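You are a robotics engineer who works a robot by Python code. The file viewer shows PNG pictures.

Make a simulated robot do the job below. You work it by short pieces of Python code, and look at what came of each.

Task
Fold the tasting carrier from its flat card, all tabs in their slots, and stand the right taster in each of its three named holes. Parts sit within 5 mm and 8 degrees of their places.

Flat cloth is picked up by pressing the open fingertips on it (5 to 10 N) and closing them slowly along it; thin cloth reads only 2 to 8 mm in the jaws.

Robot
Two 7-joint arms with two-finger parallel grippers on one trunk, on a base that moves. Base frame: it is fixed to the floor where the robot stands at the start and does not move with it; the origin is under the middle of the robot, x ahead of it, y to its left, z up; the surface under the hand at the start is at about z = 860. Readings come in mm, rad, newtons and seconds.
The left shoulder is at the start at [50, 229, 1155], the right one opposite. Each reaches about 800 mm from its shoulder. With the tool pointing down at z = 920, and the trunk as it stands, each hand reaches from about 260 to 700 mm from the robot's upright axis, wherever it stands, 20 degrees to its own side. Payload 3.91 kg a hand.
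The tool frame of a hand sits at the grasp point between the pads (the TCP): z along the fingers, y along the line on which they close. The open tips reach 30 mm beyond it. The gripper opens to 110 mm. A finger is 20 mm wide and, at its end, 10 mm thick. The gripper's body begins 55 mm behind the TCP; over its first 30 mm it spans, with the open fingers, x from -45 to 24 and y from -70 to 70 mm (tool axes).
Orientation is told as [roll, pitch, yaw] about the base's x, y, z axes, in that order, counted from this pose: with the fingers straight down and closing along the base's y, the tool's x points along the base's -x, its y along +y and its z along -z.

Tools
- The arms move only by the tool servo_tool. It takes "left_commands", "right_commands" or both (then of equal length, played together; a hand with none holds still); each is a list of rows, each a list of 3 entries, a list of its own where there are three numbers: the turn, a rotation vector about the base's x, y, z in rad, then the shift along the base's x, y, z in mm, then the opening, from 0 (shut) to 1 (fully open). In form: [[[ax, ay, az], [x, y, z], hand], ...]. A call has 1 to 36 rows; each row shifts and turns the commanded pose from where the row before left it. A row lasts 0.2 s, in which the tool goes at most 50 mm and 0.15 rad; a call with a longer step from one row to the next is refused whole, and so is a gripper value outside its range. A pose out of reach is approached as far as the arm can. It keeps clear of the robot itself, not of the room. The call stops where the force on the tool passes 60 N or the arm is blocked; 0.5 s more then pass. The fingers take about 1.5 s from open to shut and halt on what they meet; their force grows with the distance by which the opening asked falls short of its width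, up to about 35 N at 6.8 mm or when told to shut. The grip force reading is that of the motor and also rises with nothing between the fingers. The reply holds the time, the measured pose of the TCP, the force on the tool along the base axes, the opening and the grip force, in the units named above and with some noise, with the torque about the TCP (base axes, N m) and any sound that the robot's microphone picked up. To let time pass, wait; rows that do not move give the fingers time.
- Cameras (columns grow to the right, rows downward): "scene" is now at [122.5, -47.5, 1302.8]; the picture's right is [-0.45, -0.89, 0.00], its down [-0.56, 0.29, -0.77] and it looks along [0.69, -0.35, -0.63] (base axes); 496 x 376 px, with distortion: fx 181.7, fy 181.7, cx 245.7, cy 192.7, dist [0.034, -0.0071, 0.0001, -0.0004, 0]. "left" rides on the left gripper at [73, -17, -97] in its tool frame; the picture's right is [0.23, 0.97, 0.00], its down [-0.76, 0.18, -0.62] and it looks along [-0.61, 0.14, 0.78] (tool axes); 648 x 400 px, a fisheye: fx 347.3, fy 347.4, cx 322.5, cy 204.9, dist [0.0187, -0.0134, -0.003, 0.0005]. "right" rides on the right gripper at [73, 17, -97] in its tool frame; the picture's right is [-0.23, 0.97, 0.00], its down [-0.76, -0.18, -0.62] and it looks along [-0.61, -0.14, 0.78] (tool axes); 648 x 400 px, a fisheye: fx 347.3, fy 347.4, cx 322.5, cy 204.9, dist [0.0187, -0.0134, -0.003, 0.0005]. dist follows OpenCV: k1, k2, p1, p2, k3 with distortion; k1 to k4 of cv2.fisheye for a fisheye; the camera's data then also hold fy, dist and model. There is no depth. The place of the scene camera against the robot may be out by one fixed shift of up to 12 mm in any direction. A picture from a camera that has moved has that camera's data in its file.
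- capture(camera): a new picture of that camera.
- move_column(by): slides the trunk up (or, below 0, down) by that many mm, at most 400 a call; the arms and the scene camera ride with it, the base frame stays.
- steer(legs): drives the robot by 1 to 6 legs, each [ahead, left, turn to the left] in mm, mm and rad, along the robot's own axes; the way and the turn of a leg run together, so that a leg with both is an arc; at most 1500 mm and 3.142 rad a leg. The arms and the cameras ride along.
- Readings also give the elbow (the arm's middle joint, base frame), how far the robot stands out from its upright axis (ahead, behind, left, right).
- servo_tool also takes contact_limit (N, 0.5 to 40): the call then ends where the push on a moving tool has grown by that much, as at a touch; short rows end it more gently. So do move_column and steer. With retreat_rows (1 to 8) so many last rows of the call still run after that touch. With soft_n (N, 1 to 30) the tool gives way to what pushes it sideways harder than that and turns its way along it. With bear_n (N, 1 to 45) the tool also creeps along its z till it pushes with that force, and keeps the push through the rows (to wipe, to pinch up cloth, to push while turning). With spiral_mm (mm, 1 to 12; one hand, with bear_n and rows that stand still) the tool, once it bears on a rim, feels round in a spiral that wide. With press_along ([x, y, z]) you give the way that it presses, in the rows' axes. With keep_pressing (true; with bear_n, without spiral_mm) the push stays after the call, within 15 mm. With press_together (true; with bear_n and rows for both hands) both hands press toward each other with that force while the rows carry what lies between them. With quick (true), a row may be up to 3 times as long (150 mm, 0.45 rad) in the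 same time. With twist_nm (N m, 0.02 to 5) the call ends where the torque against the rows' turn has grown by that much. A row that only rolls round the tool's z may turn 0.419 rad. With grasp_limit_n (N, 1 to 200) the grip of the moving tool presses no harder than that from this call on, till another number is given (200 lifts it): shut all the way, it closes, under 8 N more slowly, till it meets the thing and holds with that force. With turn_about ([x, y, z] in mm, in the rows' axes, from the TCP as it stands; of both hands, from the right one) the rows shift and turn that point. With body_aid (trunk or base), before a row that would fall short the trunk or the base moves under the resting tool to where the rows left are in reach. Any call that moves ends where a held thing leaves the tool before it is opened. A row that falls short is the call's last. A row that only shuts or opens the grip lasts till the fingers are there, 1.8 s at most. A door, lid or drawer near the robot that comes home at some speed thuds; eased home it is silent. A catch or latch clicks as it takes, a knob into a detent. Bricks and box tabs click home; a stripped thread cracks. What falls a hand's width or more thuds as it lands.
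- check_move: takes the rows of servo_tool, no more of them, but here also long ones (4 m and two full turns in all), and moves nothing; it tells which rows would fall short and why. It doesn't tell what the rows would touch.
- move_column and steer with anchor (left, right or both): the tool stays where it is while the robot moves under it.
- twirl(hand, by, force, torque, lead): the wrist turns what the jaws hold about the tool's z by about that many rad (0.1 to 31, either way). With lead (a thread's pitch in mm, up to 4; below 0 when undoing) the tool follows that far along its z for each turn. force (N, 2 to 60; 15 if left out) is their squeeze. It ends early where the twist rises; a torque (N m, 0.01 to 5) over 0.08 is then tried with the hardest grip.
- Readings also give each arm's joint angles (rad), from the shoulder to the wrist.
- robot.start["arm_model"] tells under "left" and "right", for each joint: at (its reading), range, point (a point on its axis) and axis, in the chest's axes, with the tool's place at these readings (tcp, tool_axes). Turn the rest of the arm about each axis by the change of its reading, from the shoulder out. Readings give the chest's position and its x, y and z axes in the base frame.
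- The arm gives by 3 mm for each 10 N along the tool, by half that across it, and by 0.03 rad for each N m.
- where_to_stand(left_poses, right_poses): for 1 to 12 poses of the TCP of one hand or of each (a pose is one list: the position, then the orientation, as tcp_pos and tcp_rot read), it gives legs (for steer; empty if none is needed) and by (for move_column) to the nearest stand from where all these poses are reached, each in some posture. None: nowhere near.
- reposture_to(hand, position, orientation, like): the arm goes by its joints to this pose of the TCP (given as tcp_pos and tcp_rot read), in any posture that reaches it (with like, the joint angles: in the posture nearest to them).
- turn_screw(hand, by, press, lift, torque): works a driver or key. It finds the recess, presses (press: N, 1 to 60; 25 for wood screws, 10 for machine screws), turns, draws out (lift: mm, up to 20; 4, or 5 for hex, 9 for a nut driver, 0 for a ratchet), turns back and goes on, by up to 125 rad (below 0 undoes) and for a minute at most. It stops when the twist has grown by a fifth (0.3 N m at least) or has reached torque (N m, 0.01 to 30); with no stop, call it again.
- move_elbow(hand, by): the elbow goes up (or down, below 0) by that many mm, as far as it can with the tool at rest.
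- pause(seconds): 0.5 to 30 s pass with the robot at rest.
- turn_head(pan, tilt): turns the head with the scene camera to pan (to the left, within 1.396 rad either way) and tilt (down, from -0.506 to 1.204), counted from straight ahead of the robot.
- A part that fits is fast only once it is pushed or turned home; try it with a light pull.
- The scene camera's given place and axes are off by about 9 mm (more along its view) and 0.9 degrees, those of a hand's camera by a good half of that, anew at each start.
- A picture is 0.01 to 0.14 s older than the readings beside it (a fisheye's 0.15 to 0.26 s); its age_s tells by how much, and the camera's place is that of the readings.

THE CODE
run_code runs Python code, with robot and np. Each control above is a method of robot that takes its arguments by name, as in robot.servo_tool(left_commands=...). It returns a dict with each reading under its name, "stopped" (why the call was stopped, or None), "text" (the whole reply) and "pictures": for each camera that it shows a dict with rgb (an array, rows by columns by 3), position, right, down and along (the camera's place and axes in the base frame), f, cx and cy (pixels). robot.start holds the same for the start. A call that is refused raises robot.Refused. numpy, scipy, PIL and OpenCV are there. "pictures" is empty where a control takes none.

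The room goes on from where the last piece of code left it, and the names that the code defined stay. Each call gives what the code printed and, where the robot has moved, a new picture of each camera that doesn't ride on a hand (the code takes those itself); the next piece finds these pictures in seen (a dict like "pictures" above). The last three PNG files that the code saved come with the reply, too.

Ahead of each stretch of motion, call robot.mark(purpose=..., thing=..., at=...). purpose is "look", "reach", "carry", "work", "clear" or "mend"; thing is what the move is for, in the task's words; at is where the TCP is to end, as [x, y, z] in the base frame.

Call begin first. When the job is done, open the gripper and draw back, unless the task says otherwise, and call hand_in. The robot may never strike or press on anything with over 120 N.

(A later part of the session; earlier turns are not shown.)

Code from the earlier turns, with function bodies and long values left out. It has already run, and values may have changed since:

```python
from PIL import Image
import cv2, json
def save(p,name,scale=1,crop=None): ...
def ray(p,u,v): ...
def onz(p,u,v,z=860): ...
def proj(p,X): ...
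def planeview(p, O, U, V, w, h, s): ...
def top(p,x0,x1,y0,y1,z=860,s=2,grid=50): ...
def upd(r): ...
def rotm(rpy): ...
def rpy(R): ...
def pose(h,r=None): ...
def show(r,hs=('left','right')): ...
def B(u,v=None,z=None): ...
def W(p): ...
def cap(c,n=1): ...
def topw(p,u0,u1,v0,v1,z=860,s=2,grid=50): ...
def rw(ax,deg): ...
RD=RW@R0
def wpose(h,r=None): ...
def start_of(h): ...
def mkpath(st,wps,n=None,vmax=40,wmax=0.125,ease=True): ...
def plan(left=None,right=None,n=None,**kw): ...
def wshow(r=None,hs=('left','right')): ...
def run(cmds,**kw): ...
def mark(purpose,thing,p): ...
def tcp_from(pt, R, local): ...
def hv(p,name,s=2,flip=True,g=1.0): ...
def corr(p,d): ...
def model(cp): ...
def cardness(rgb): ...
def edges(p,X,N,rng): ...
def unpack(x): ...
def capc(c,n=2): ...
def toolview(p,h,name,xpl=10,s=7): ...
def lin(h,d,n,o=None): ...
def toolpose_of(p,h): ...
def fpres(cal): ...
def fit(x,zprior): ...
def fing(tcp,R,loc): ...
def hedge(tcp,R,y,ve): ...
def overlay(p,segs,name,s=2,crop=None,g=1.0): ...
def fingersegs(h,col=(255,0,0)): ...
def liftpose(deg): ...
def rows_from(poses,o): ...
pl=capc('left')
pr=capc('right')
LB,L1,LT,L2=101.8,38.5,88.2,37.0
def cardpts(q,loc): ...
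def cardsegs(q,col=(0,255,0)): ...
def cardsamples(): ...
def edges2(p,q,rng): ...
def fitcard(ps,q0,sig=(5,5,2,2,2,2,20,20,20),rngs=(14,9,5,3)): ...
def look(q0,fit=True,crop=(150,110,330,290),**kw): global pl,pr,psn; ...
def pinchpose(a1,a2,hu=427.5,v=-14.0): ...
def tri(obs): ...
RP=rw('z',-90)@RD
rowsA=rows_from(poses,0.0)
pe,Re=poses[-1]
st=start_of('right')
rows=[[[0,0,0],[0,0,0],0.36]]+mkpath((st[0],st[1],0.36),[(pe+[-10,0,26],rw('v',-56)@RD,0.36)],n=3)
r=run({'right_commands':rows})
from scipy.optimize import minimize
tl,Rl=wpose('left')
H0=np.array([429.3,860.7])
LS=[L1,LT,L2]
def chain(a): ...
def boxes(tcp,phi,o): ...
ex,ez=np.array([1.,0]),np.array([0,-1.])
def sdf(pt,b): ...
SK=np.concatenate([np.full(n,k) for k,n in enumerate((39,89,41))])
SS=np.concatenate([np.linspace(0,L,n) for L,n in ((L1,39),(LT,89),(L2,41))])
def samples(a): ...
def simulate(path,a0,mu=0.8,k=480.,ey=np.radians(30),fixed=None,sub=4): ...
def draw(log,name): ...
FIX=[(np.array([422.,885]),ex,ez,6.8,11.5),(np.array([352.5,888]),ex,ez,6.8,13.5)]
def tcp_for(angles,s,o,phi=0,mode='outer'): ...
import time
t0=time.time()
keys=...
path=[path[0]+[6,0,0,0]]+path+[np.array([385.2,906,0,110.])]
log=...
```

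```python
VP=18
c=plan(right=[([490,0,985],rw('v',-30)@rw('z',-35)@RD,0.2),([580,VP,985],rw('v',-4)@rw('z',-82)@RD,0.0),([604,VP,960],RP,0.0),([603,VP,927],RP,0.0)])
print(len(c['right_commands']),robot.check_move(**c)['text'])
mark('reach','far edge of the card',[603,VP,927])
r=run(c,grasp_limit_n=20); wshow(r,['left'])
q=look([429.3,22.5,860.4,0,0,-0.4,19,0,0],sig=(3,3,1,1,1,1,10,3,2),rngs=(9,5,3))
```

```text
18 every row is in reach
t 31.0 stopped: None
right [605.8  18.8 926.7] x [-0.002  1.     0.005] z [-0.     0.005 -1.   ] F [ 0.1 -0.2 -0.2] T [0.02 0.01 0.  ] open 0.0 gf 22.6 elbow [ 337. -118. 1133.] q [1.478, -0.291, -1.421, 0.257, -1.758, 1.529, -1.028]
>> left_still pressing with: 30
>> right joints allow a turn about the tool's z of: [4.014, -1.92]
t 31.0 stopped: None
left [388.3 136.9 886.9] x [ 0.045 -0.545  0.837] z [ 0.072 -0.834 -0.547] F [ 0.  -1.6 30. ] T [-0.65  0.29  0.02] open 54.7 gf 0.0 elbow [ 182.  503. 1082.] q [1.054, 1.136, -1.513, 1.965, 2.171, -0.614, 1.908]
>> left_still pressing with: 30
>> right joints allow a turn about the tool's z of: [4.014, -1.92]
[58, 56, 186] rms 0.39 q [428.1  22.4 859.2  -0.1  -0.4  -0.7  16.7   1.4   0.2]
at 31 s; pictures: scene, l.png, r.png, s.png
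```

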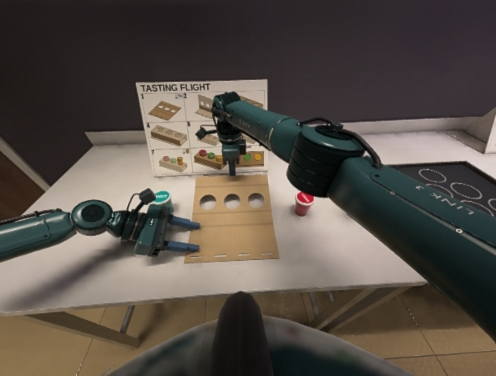

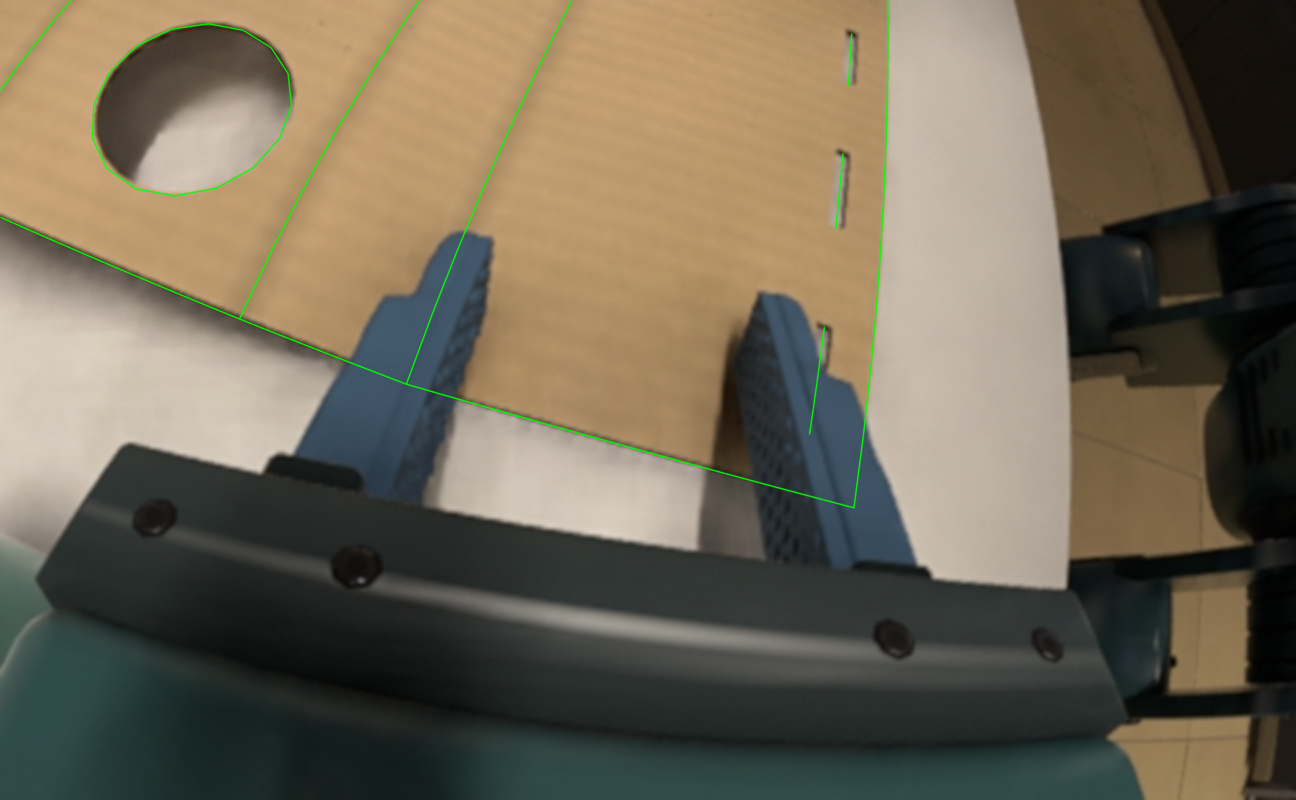

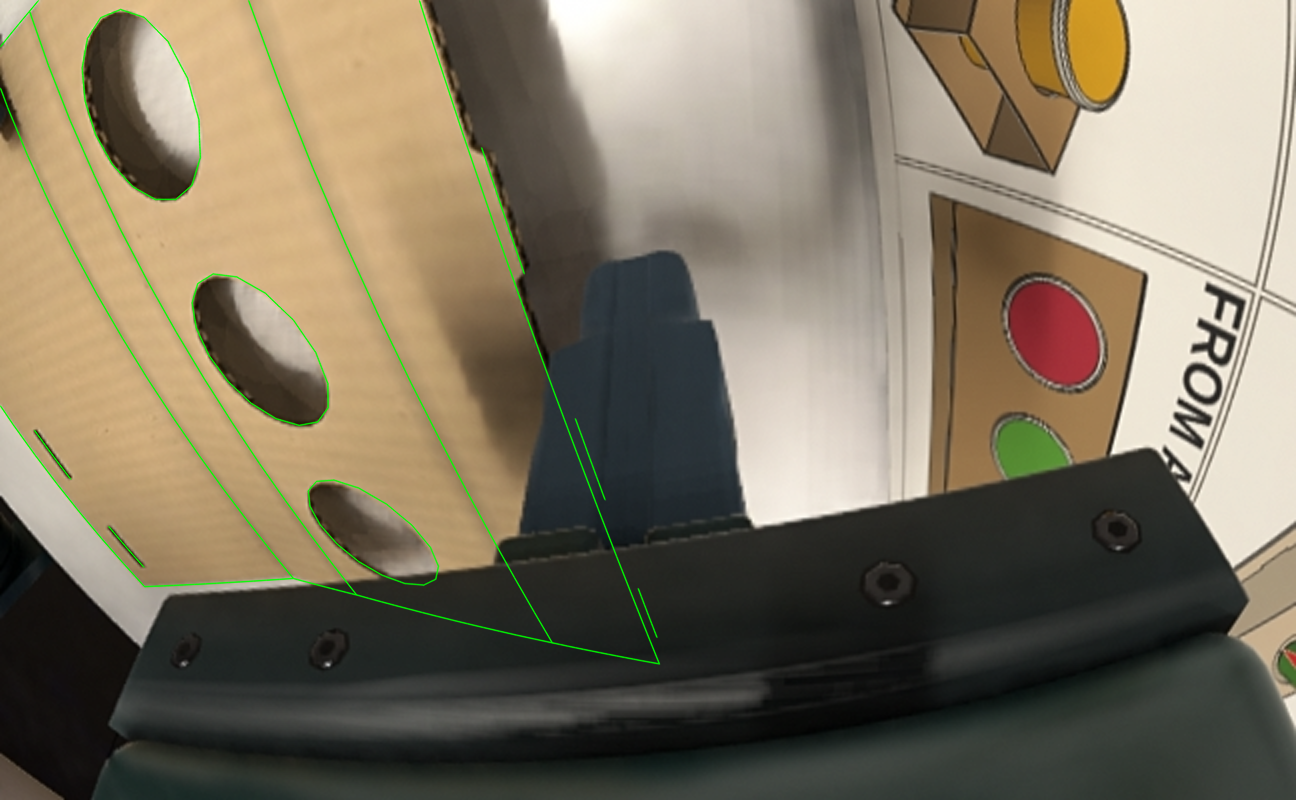

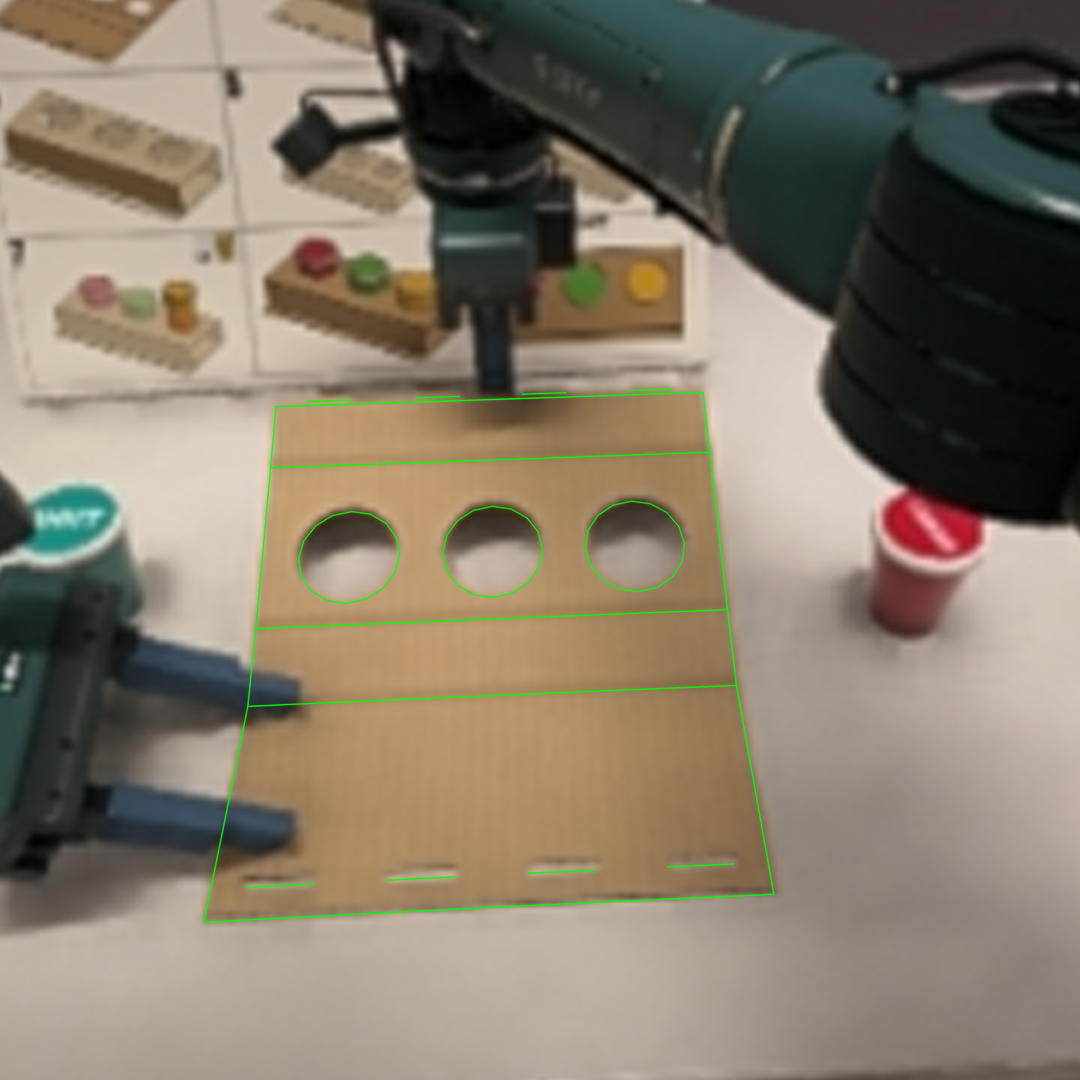

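```python
def P2W(x,v=VP): return (np.array([x[0],v,x[1]]),rw('v',-x[2])@RP,x[3]/110.)
wp=[P2W([593,924.5,0,0]),P2W([587.5,938,0,0]),P2W([579,955,0,0])]+[P2W(x) for x in path[2:10]]
c=plan(right=wp,vmax=17)
print(len(c['right_commands']),robot.check_move(**c)['text'])
mark('work','first fold of the card',wp[-1][0])
r=run(c); wshow(r,['left'])
q=look([428.5,22.5,860.4,0,0,-0.6,89,25,5],sig=(3,3,1,1,1,1,10,10,10),rngs=(14,9,5,3))
```

```text
16 every row is in reach
t 34.5 stopped: None
right [ 430.4   17.8 1034.5] x [0.002 1.    0.003] z [ 0.     0.003 -1.   ] F [ 1.8  0.2 -0.7] T [ 0.02 -0.11 -0.04] open 29.8 gf 0.0 elbow [ 357. -269. 1171.] q [1.623, 0.194, -1.401, 1.566, -1.517, 1.749, -0.188]
>> left_still pressing with: 30
>> right joints allow a turn about the tool's z of: [3.142, -2.793]
t 34.5 stopped: None
left [386.2 135.  887.2] x [ 0.045 -0.546  0.837] z [ 0.071 -0.834 -0.548] F [-3.   2.  30.4] T [-0.63  0.28  0.  ] open 54.4 gf 0.0 elbow [ 179.  506. 1081.] q [1.073, 1.143, -1.522, 1.981, 2.171, -0.616, 1.922]
>> left_still pressing with: 30
>> right joints allow a turn about the tool's z of: [3.142, -2.793]
[39, 65, 191] rms 0.45 q [426.2  22.8 861.    0.2   0.1  -1.1  90.3  10.6   7.7]
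at 35 s; pictures: scene, l.png, r.png, s.png
```

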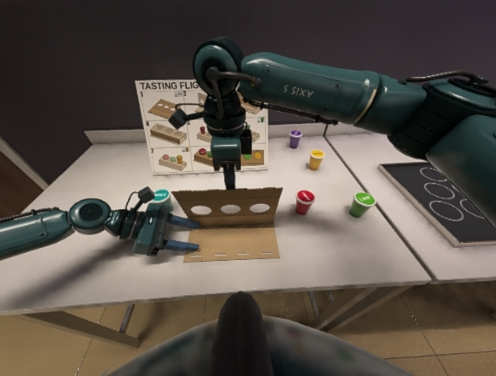

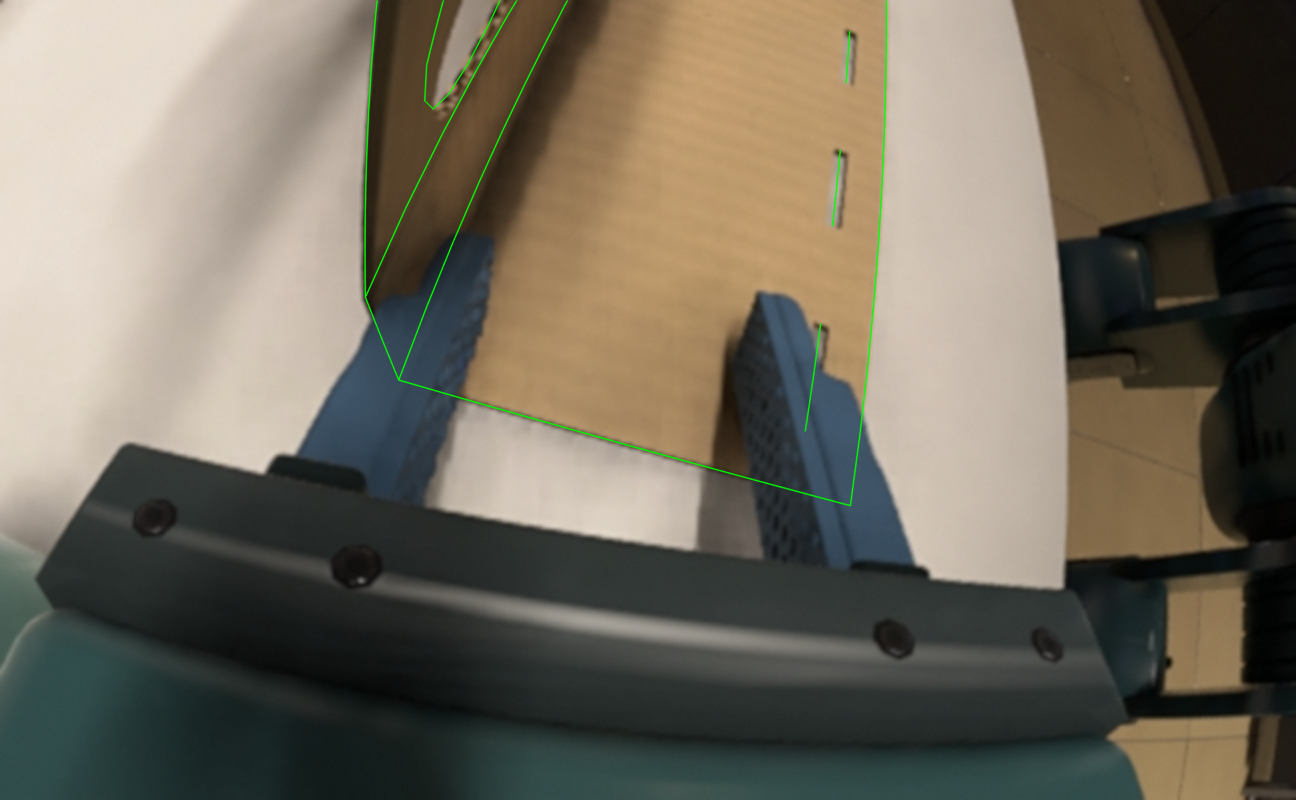

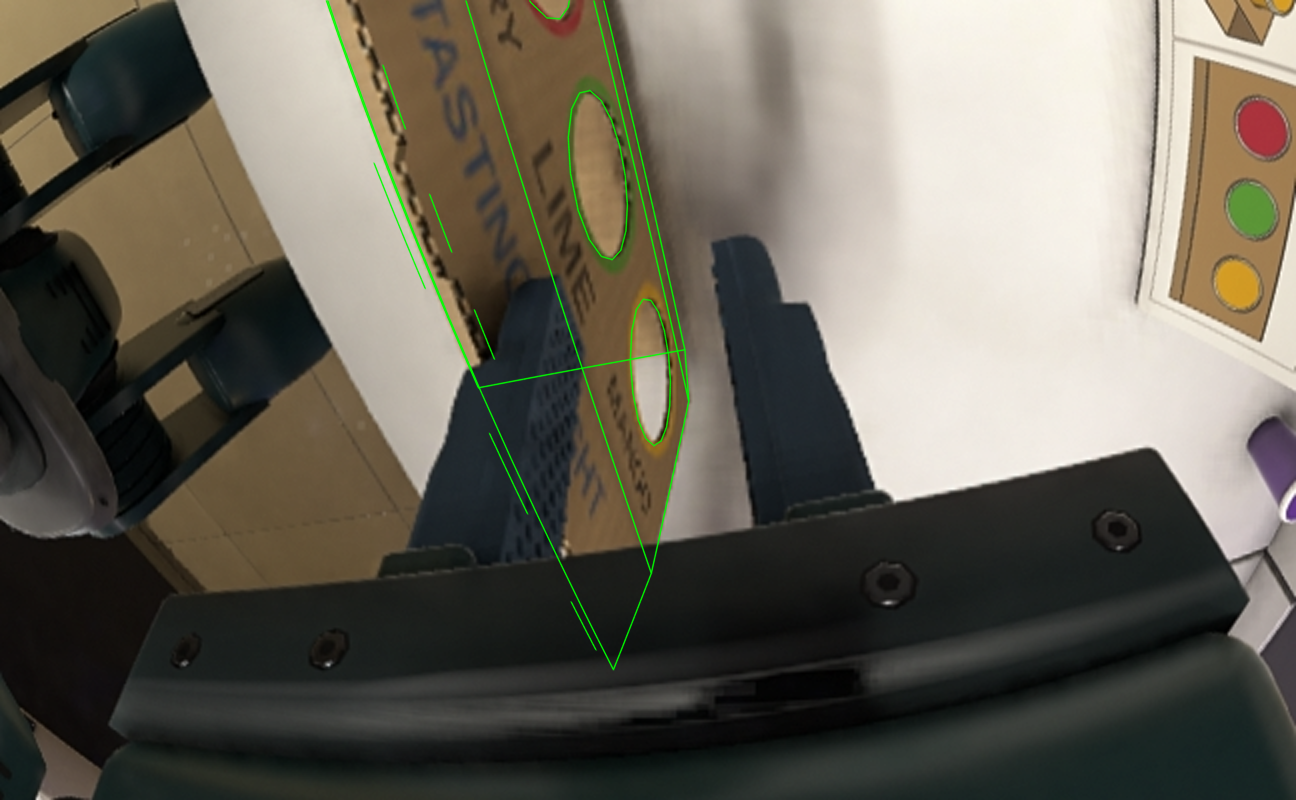

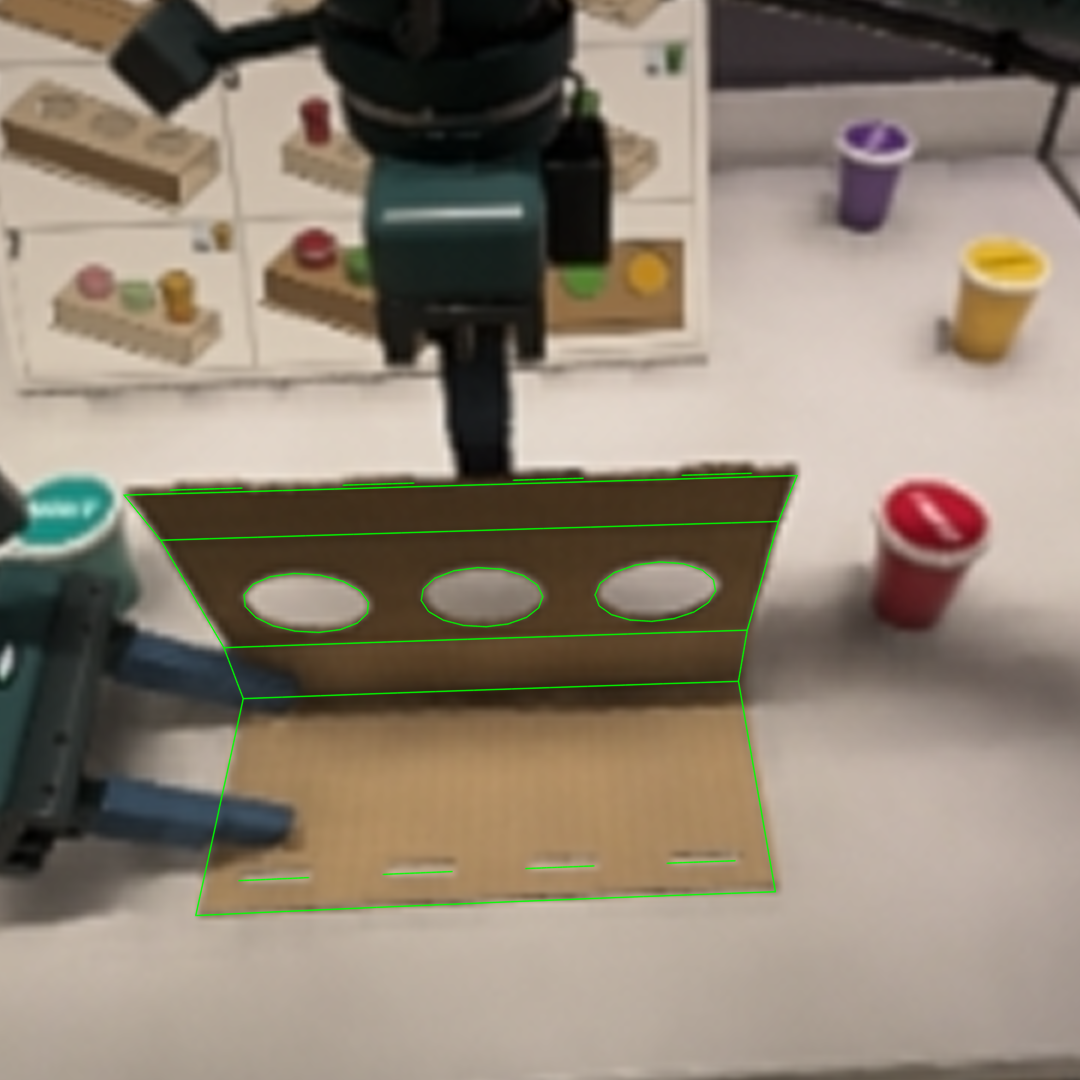

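```python
H0=np.array([427.5,860.7])
keysB=[((90,24,4),22,45,0,'outer'),((90,36,5),24,60,0,'outer'),((90,48,5),26,75,2,'outer'),((90,60,6),28,90,5,'outer'),((90,72,6),30,104,8,'outer'),((90,83,7),32,110,11,'outer'),((90,87,17),24,110,13,'inner')]
pathB=[np.r_[tcp_for(a,s,o,ph,m),ph,o] for a,s,o,ph,m in keysB]
wp=[P2W(x) for x in pathB]
c=plan(right=wp,vmax=14)
print(len(c['right_commands']),robot.check_move(**c)['text'],wp[-1][0])
mark('work','second fold of the card',wp[-1][0])
r=run(c); wshow(r,['left'])
q=look([427,22.5,860.6,0,0,-0.8,90,88,13],sig=(3,3,1,1,1,1,5,5,10),rngs=(14,9,5,3))
```

```text
11 every row is in reach [362.73367764  18.         940.5836115 ]
t 37.2 stopped: None
right [362.9  17.7 943. ] x [-0.003  1.     0.   ] z [ 0.219  0.001 -0.976] F [ 1.2 -0.8  6. ] T [-0.05  0.29  0.03] open 108.6 gf 0.0 elbow [ 356. -282. 1131.] q [1.511, 0.234, -1.588, 1.976, -1.854, 1.604, 0.166]
>> left_still pressing with: 30
>> right joints allow a turn about the tool's z of: [2.967, -3.142]
t 37.2 stopped: None
left [386.4 134.9 887.2] x [ 0.041 -0.543  0.839] z [ 0.07  -0.836 -0.544] F [-3.1  0.  28.6] T [-0.78  0.22 -0.04] open 54.6 gf 0.0 elbow [ 182.  503. 1080.] q [1.07, 1.143, -1.518, 1.977, 2.178, -0.618, 1.911]
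>> left_still pressing with: 30
>> right joints allow a turn about the tool's z of: [2.967, -3.142]
[24, 28, 47] rms 0.82 q [423.3  22.8 860.2   0.1   0.2  -1.1  84.4  93.5  12. ]
at 37 s; pictures: scene, l.png, r.png, s.png
```

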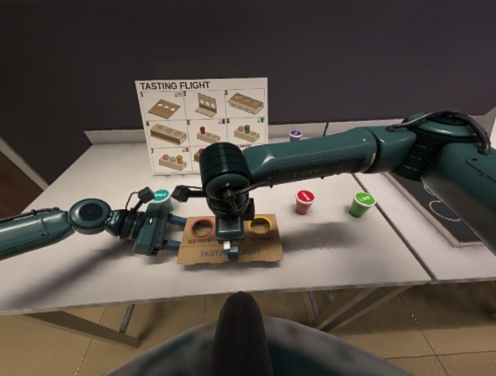

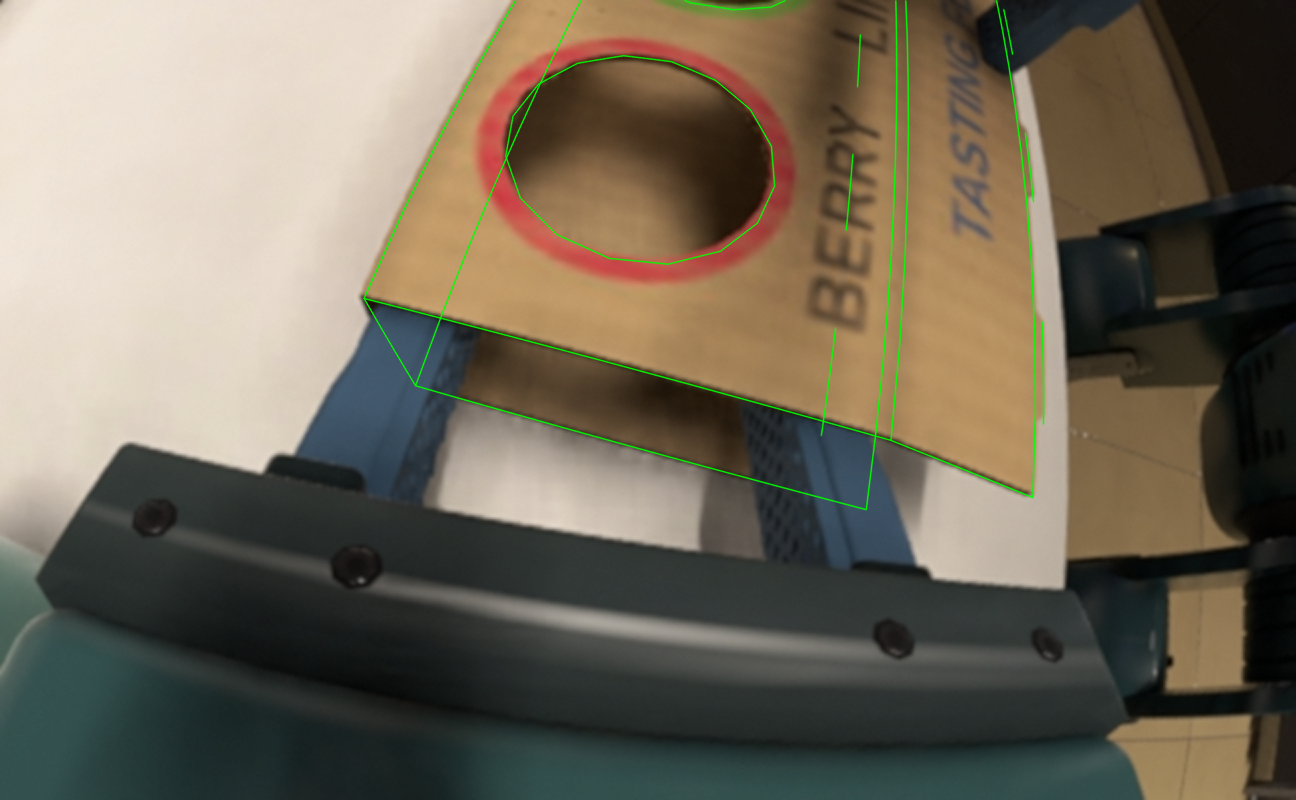

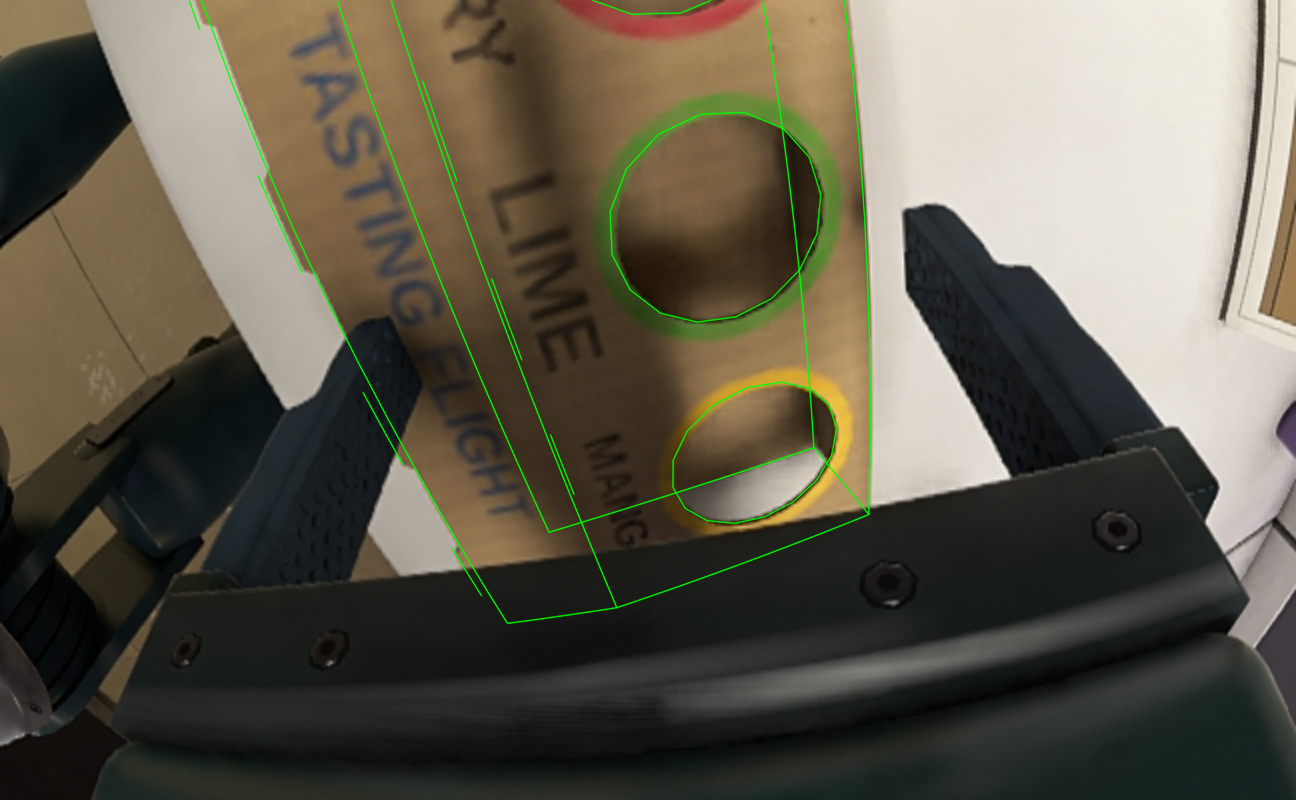

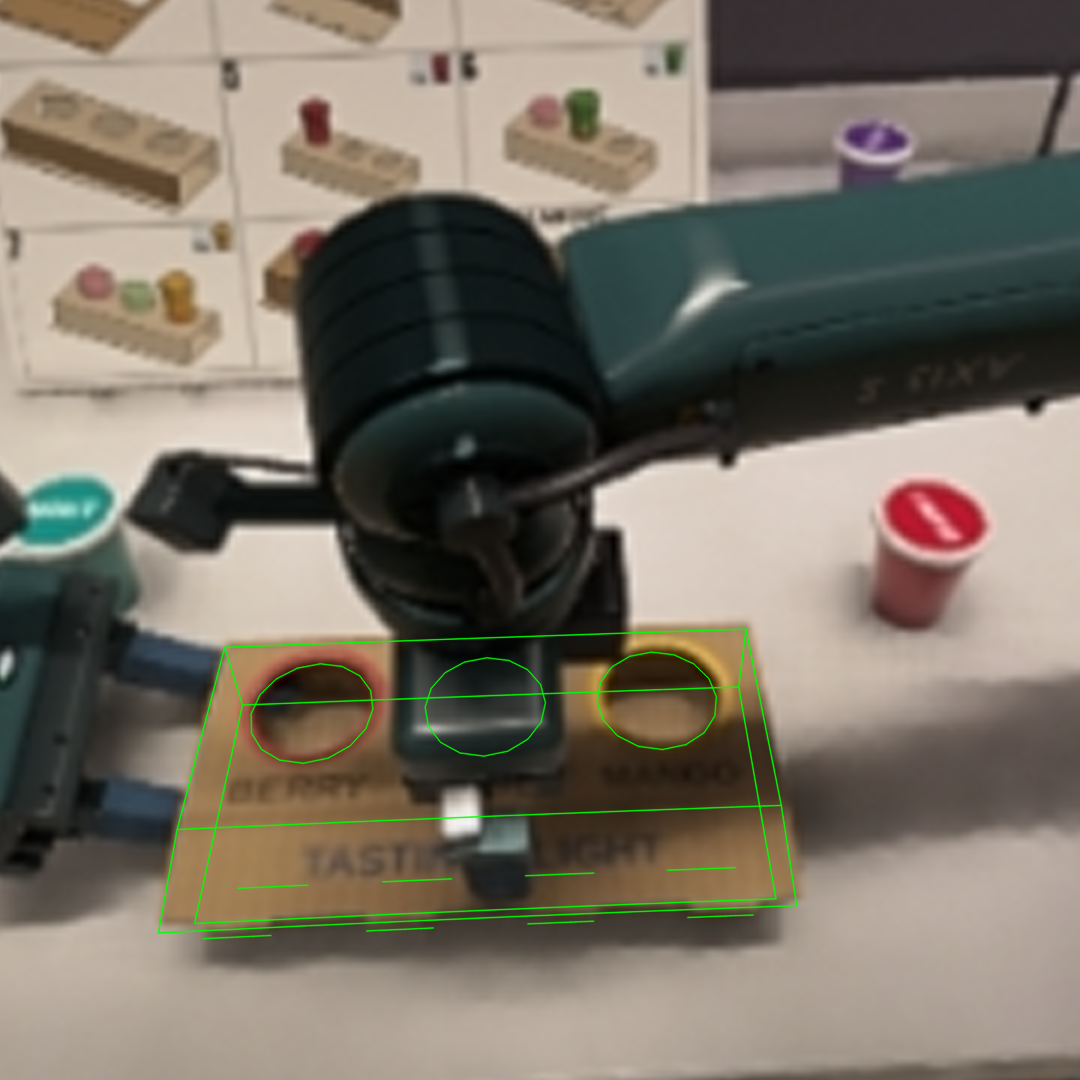

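```python
def fromtip(n,phi,o=110.):
    ph=np.radians(phi); y=np.array([np.cos(ph),np.sin(ph)]); z=np.array([np.sin(ph),-np.cos(ph)])
    return np.r_[np.array(n)+o/2*y-30*z,phi,o]
st=P2W(pathB[-1])
wp=[P2W(fromtip(n,ph)) for n,ph in (((317.2,892),13),((318.8,886.5),13),((322.3,881),13),((326.8,877),12),((329.5,874.5),8),((329.8,873.5),0))]
rows=mkpath(st,wp,n=11)
print(robot.check_move(right_commands=rows)['text'],wp[-1][0])
mark('work','third fold of the card',wp[-1][0])
r=run({'right_commands':rows}); wshow(r,['left'])
q=look([426.5,22.7,860.4,0,0,-1.0,86,92,57],sig=(1,1,.5,.5,.5,.5,5,5,10),rngs=(14,9,5,3))
```

```text
every row is in reach [384.8  18.  903.5]
t 39.7 stopped: None
right [383.2  18.8 904.2] x [-0.003  1.    -0.002] z [-0.012 -0.002 -1.   ] F [-4.7  1.4  4.4] T [-0.04  0.32 -0.07] open 109.6 gf 1.8 elbow [ 355. -278. 1103.] q [1.421, 0.229, -1.585, 1.747, -1.709, 1.555, -0.054]
>> left_still pressing with: 30
>> right joints allow a turn about the tool's z of: [3.142, -2.967]
t 39.7 stopped: None
left [389.2 136.4 885.8] x [ 0.045 -0.542  0.839] z [ 0.075 -0.836 -0.544] F [ 1.   0.7 30.9] T [-0.75  0.34  0.  ] open 54.8 gf 0.1 elbow [ 179.  502. 1078.] q [1.068, 1.141, -1.517, 1.972, 2.183, -0.618, 1.909]
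>> left_still pressing with: 30
>> right joints allow a turn about the tool's z of: [3.142, -2.967]
[31, 18, 80] rms 1.0 q [423.4  22.8 861.1  -0.1   1.2  -1.   85.6  92.9  63.2]
at 40 s; pictures: scene, l.png, r.png, s.png
```

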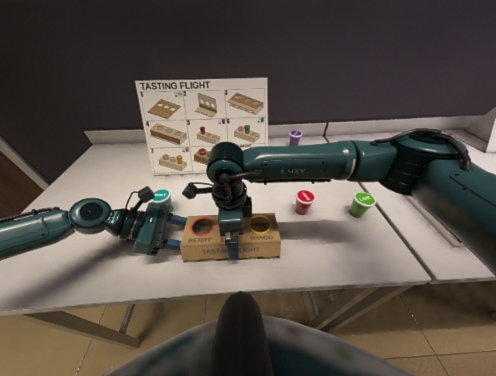

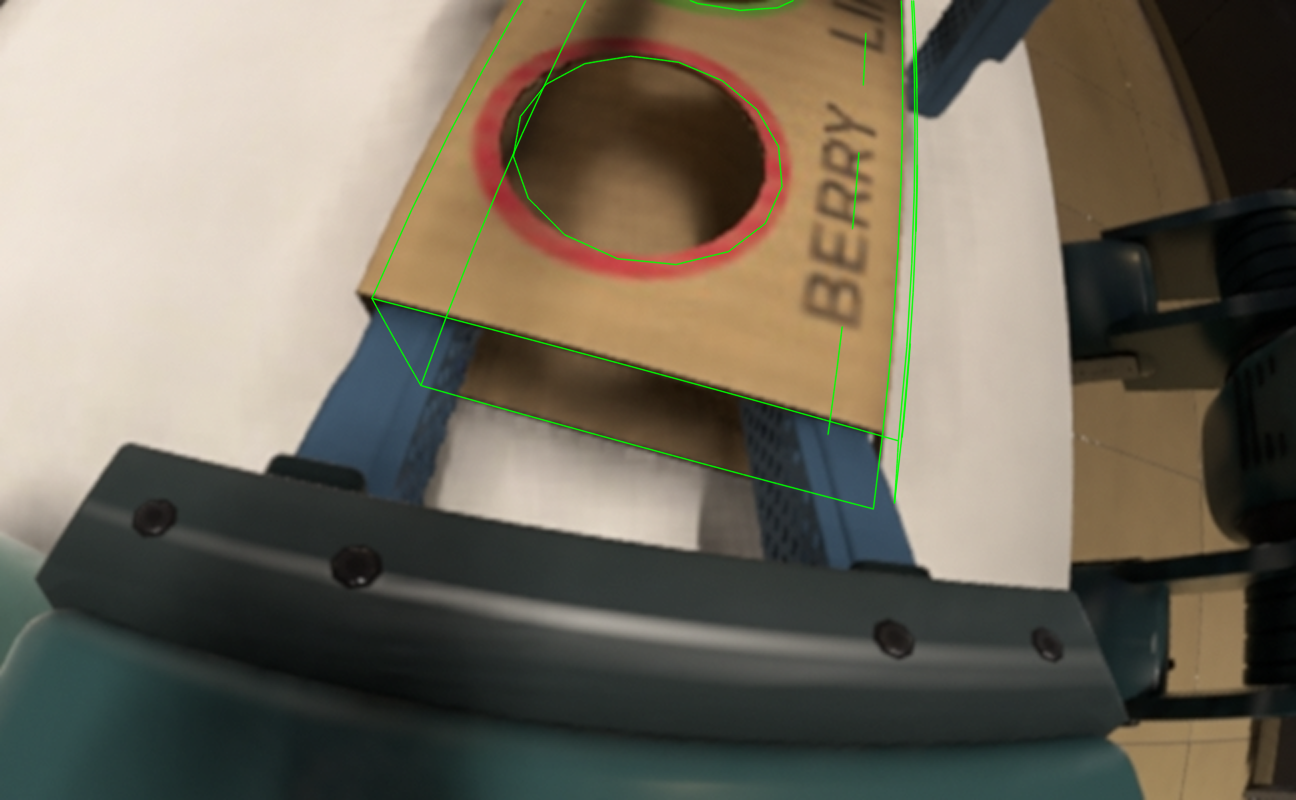

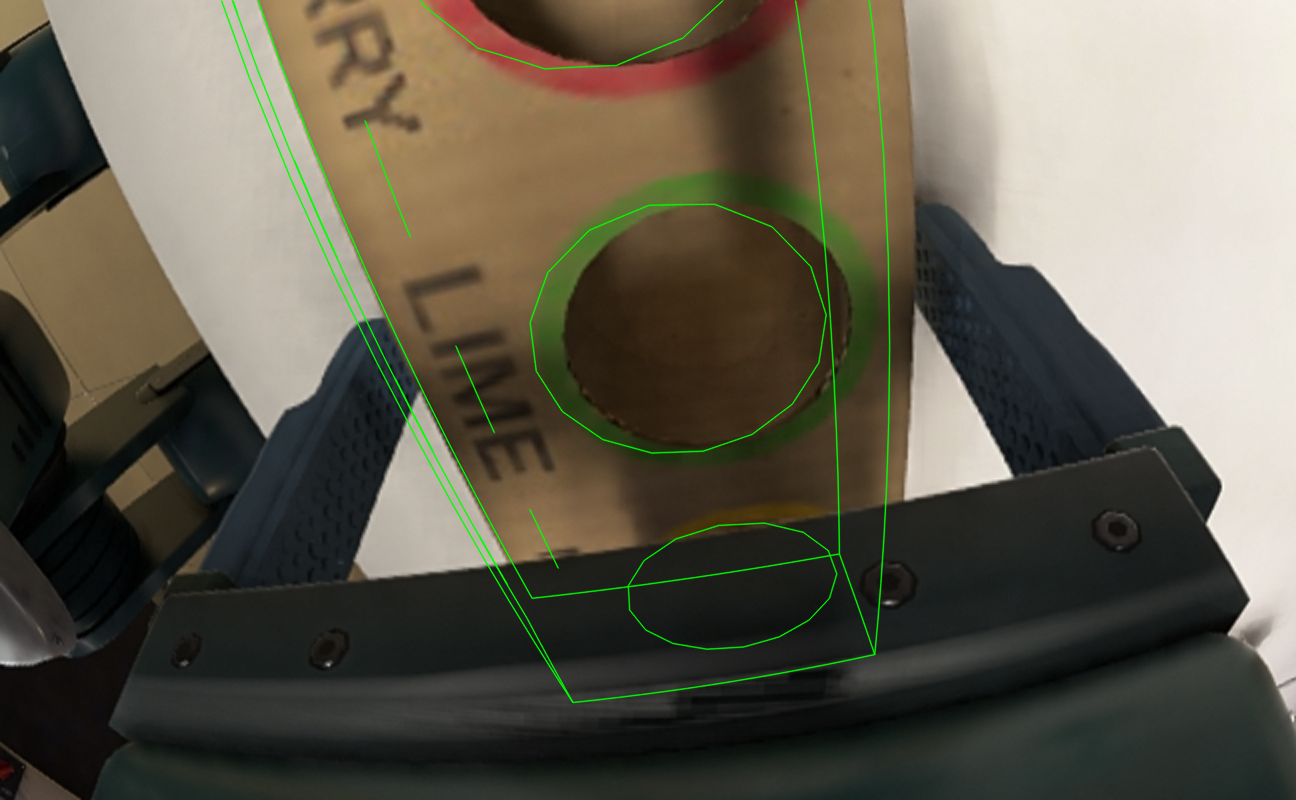

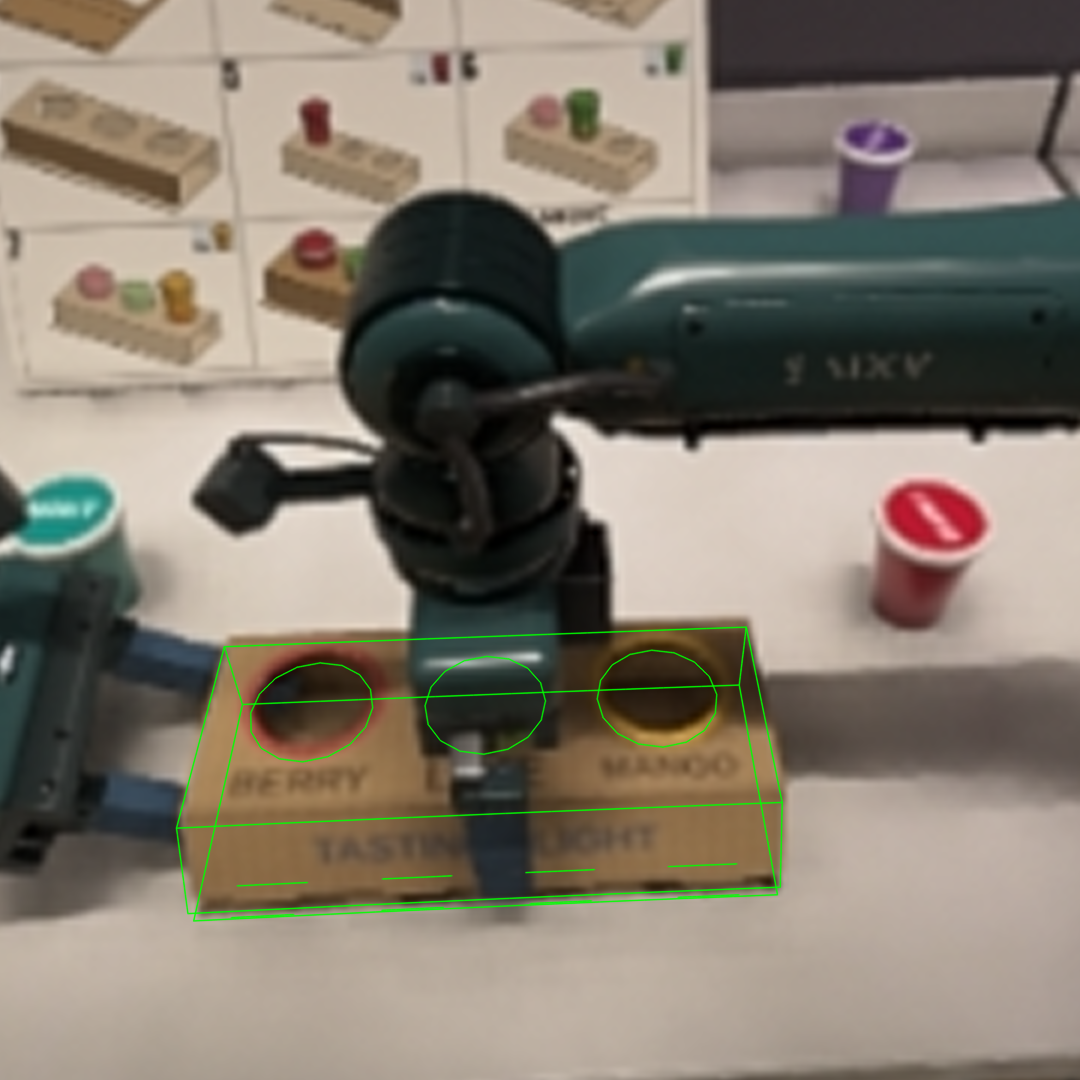

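```python
tp,Rn=wpose('right')
im=topw(pr,310,460,-20,100,901.5,6,10); Image.fromarray(im).save('r.png')
im=topw(pl,310,460,50,160,901.5,6,10); Image.fromarray(im).save('l.png')
overlay(pr,fingersegs('right'),'s.png',2)
```

```text
at 40 s; pictures: r.png, l.png, s.png
```

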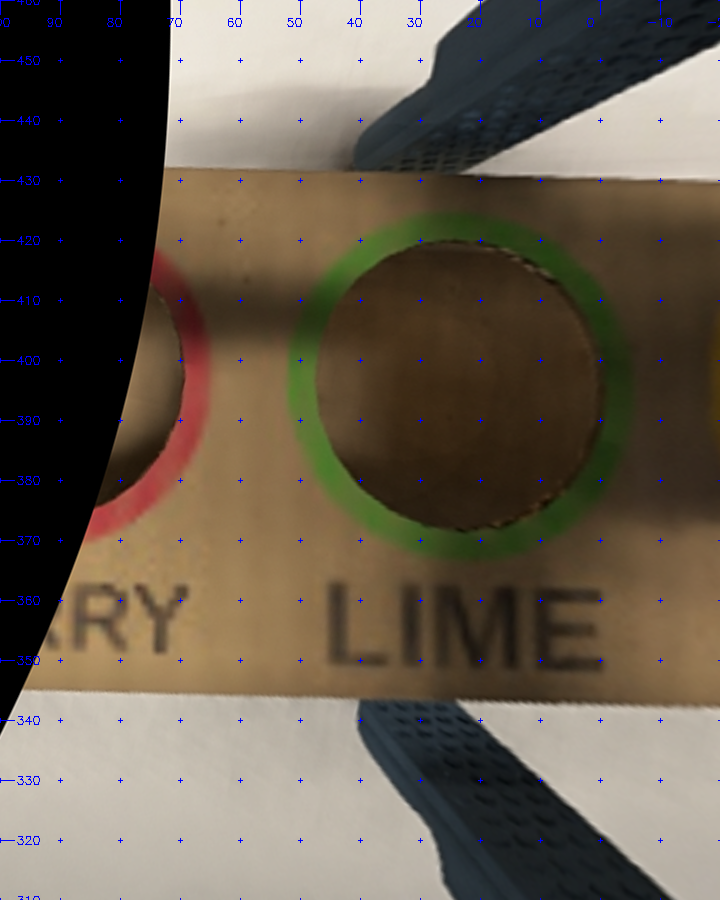

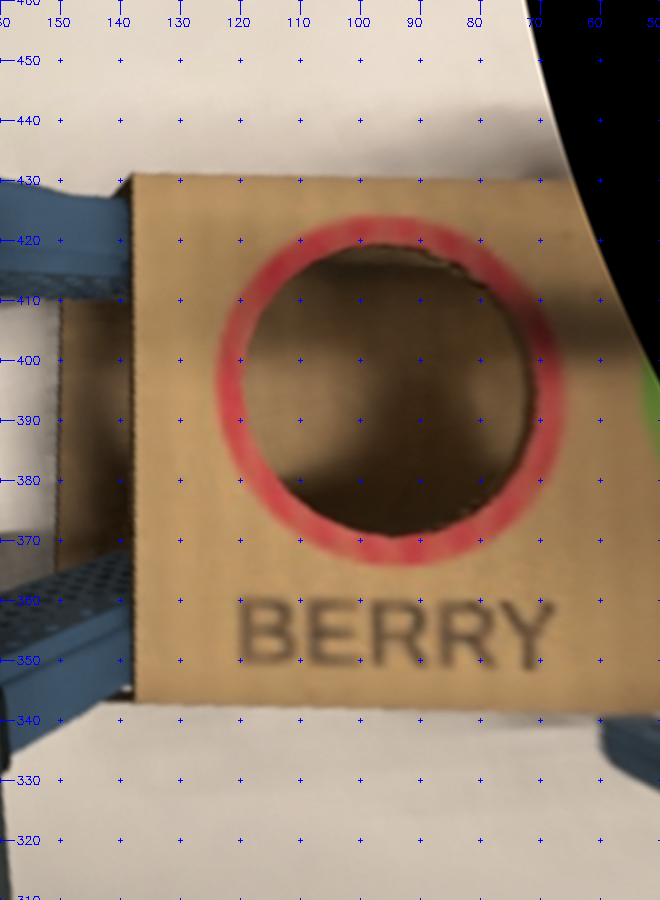

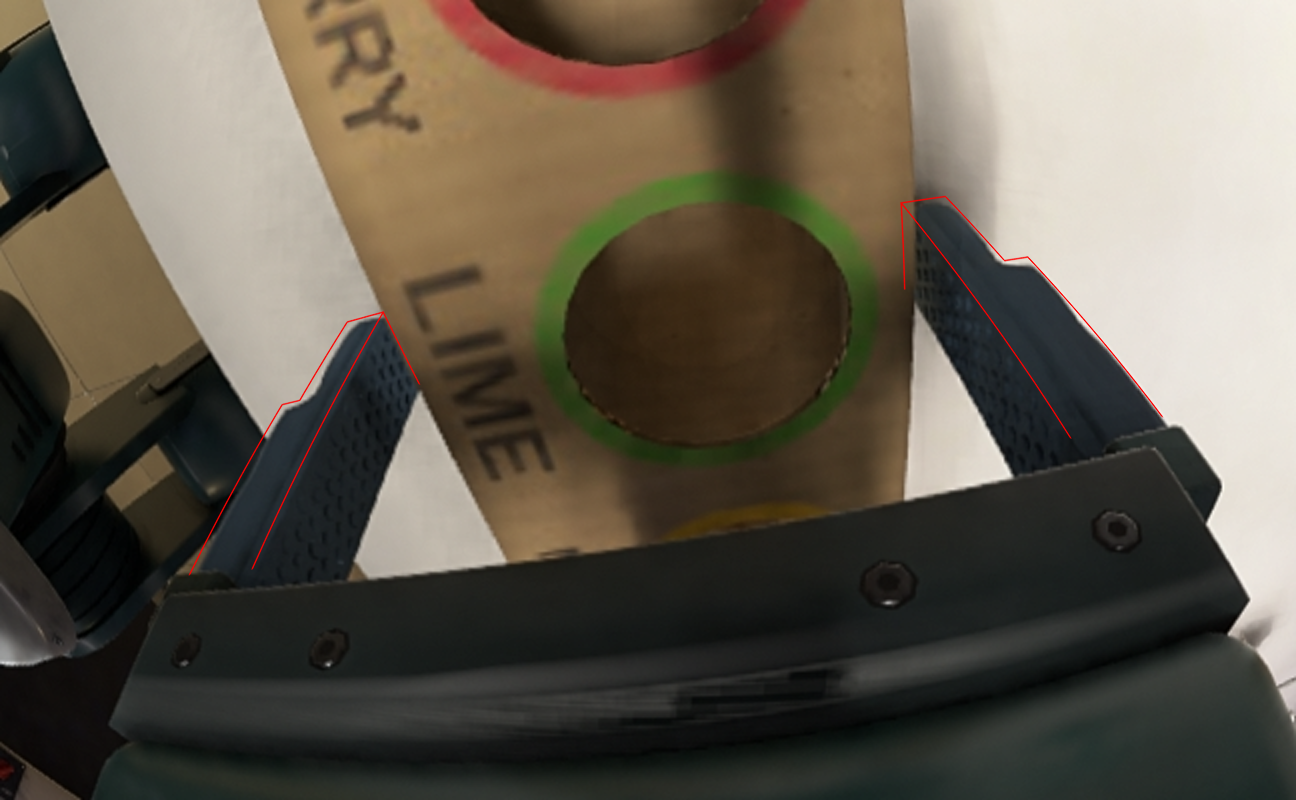

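```python
mark('work','front flap with its tabs',[385,18,903.5])
rz=float(np.radians(-1.1)/4)
rows=[[[0,0,rz],[0,0,0],o/110] for o in (105,100,95,91)]+[[[0,0,0],[0,0,0],82/110]]*3
r=run({'right_commands':rows},grasp_limit_n=20); wshow(r,['left'])
pl=capc('left'); pr=capc('right'); psn=capc('scene',3)
hv(pl,'l.png',flip=False); hv(pr,'r.png',flip=False); save(psn,'s.png',9,(165,200,295,280))
```

```text
t 41.8 stopped: None
right [384.8  17.3 904. ] x [ 0.012  1.    -0.005] z [-0.005 -0.005 -1.   ] F [ 0.8 -1.2  0.6] T [ 0.    0.07 -0.01] open 89.5 gf 20.3 elbow [ 350. -278. 1102.] q [1.419, 0.229, -1.587, 1.744, -1.719, 1.553, -0.04]
>> left_mean force: [-1.29, 1.17, 31.45]
>> left_still pressing with: 30
>> right_mean force: [1.3, -1.53, 0.5]
>> right joints allow a turn about the tool's z of: [3.142, -2.967]
t 41.8 stopped: None
left [388.9 136.3 885.8] x [ 0.045 -0.545  0.837] z [ 0.074 -0.834 -0.547] F [-1.3  1.8 32.4] T [-0.67  0.32 -0.03] open 54.5 gf 0.1 elbow [ 179.  502. 1078.] q [1.072, 1.141, -1.518, 1.976, 2.176, -0.62, 1.915]
>> left_mean force: [-1.29, 1.17, 31.45]
>> left_still pressing with: 30
>> right_mean force: [1.3, -1.53, 0.5]
>> right joints allow a turn about the tool's z of: [3.142, -2.967]
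at 42 s; pictures: scene, l.png, r.png, s.png
```

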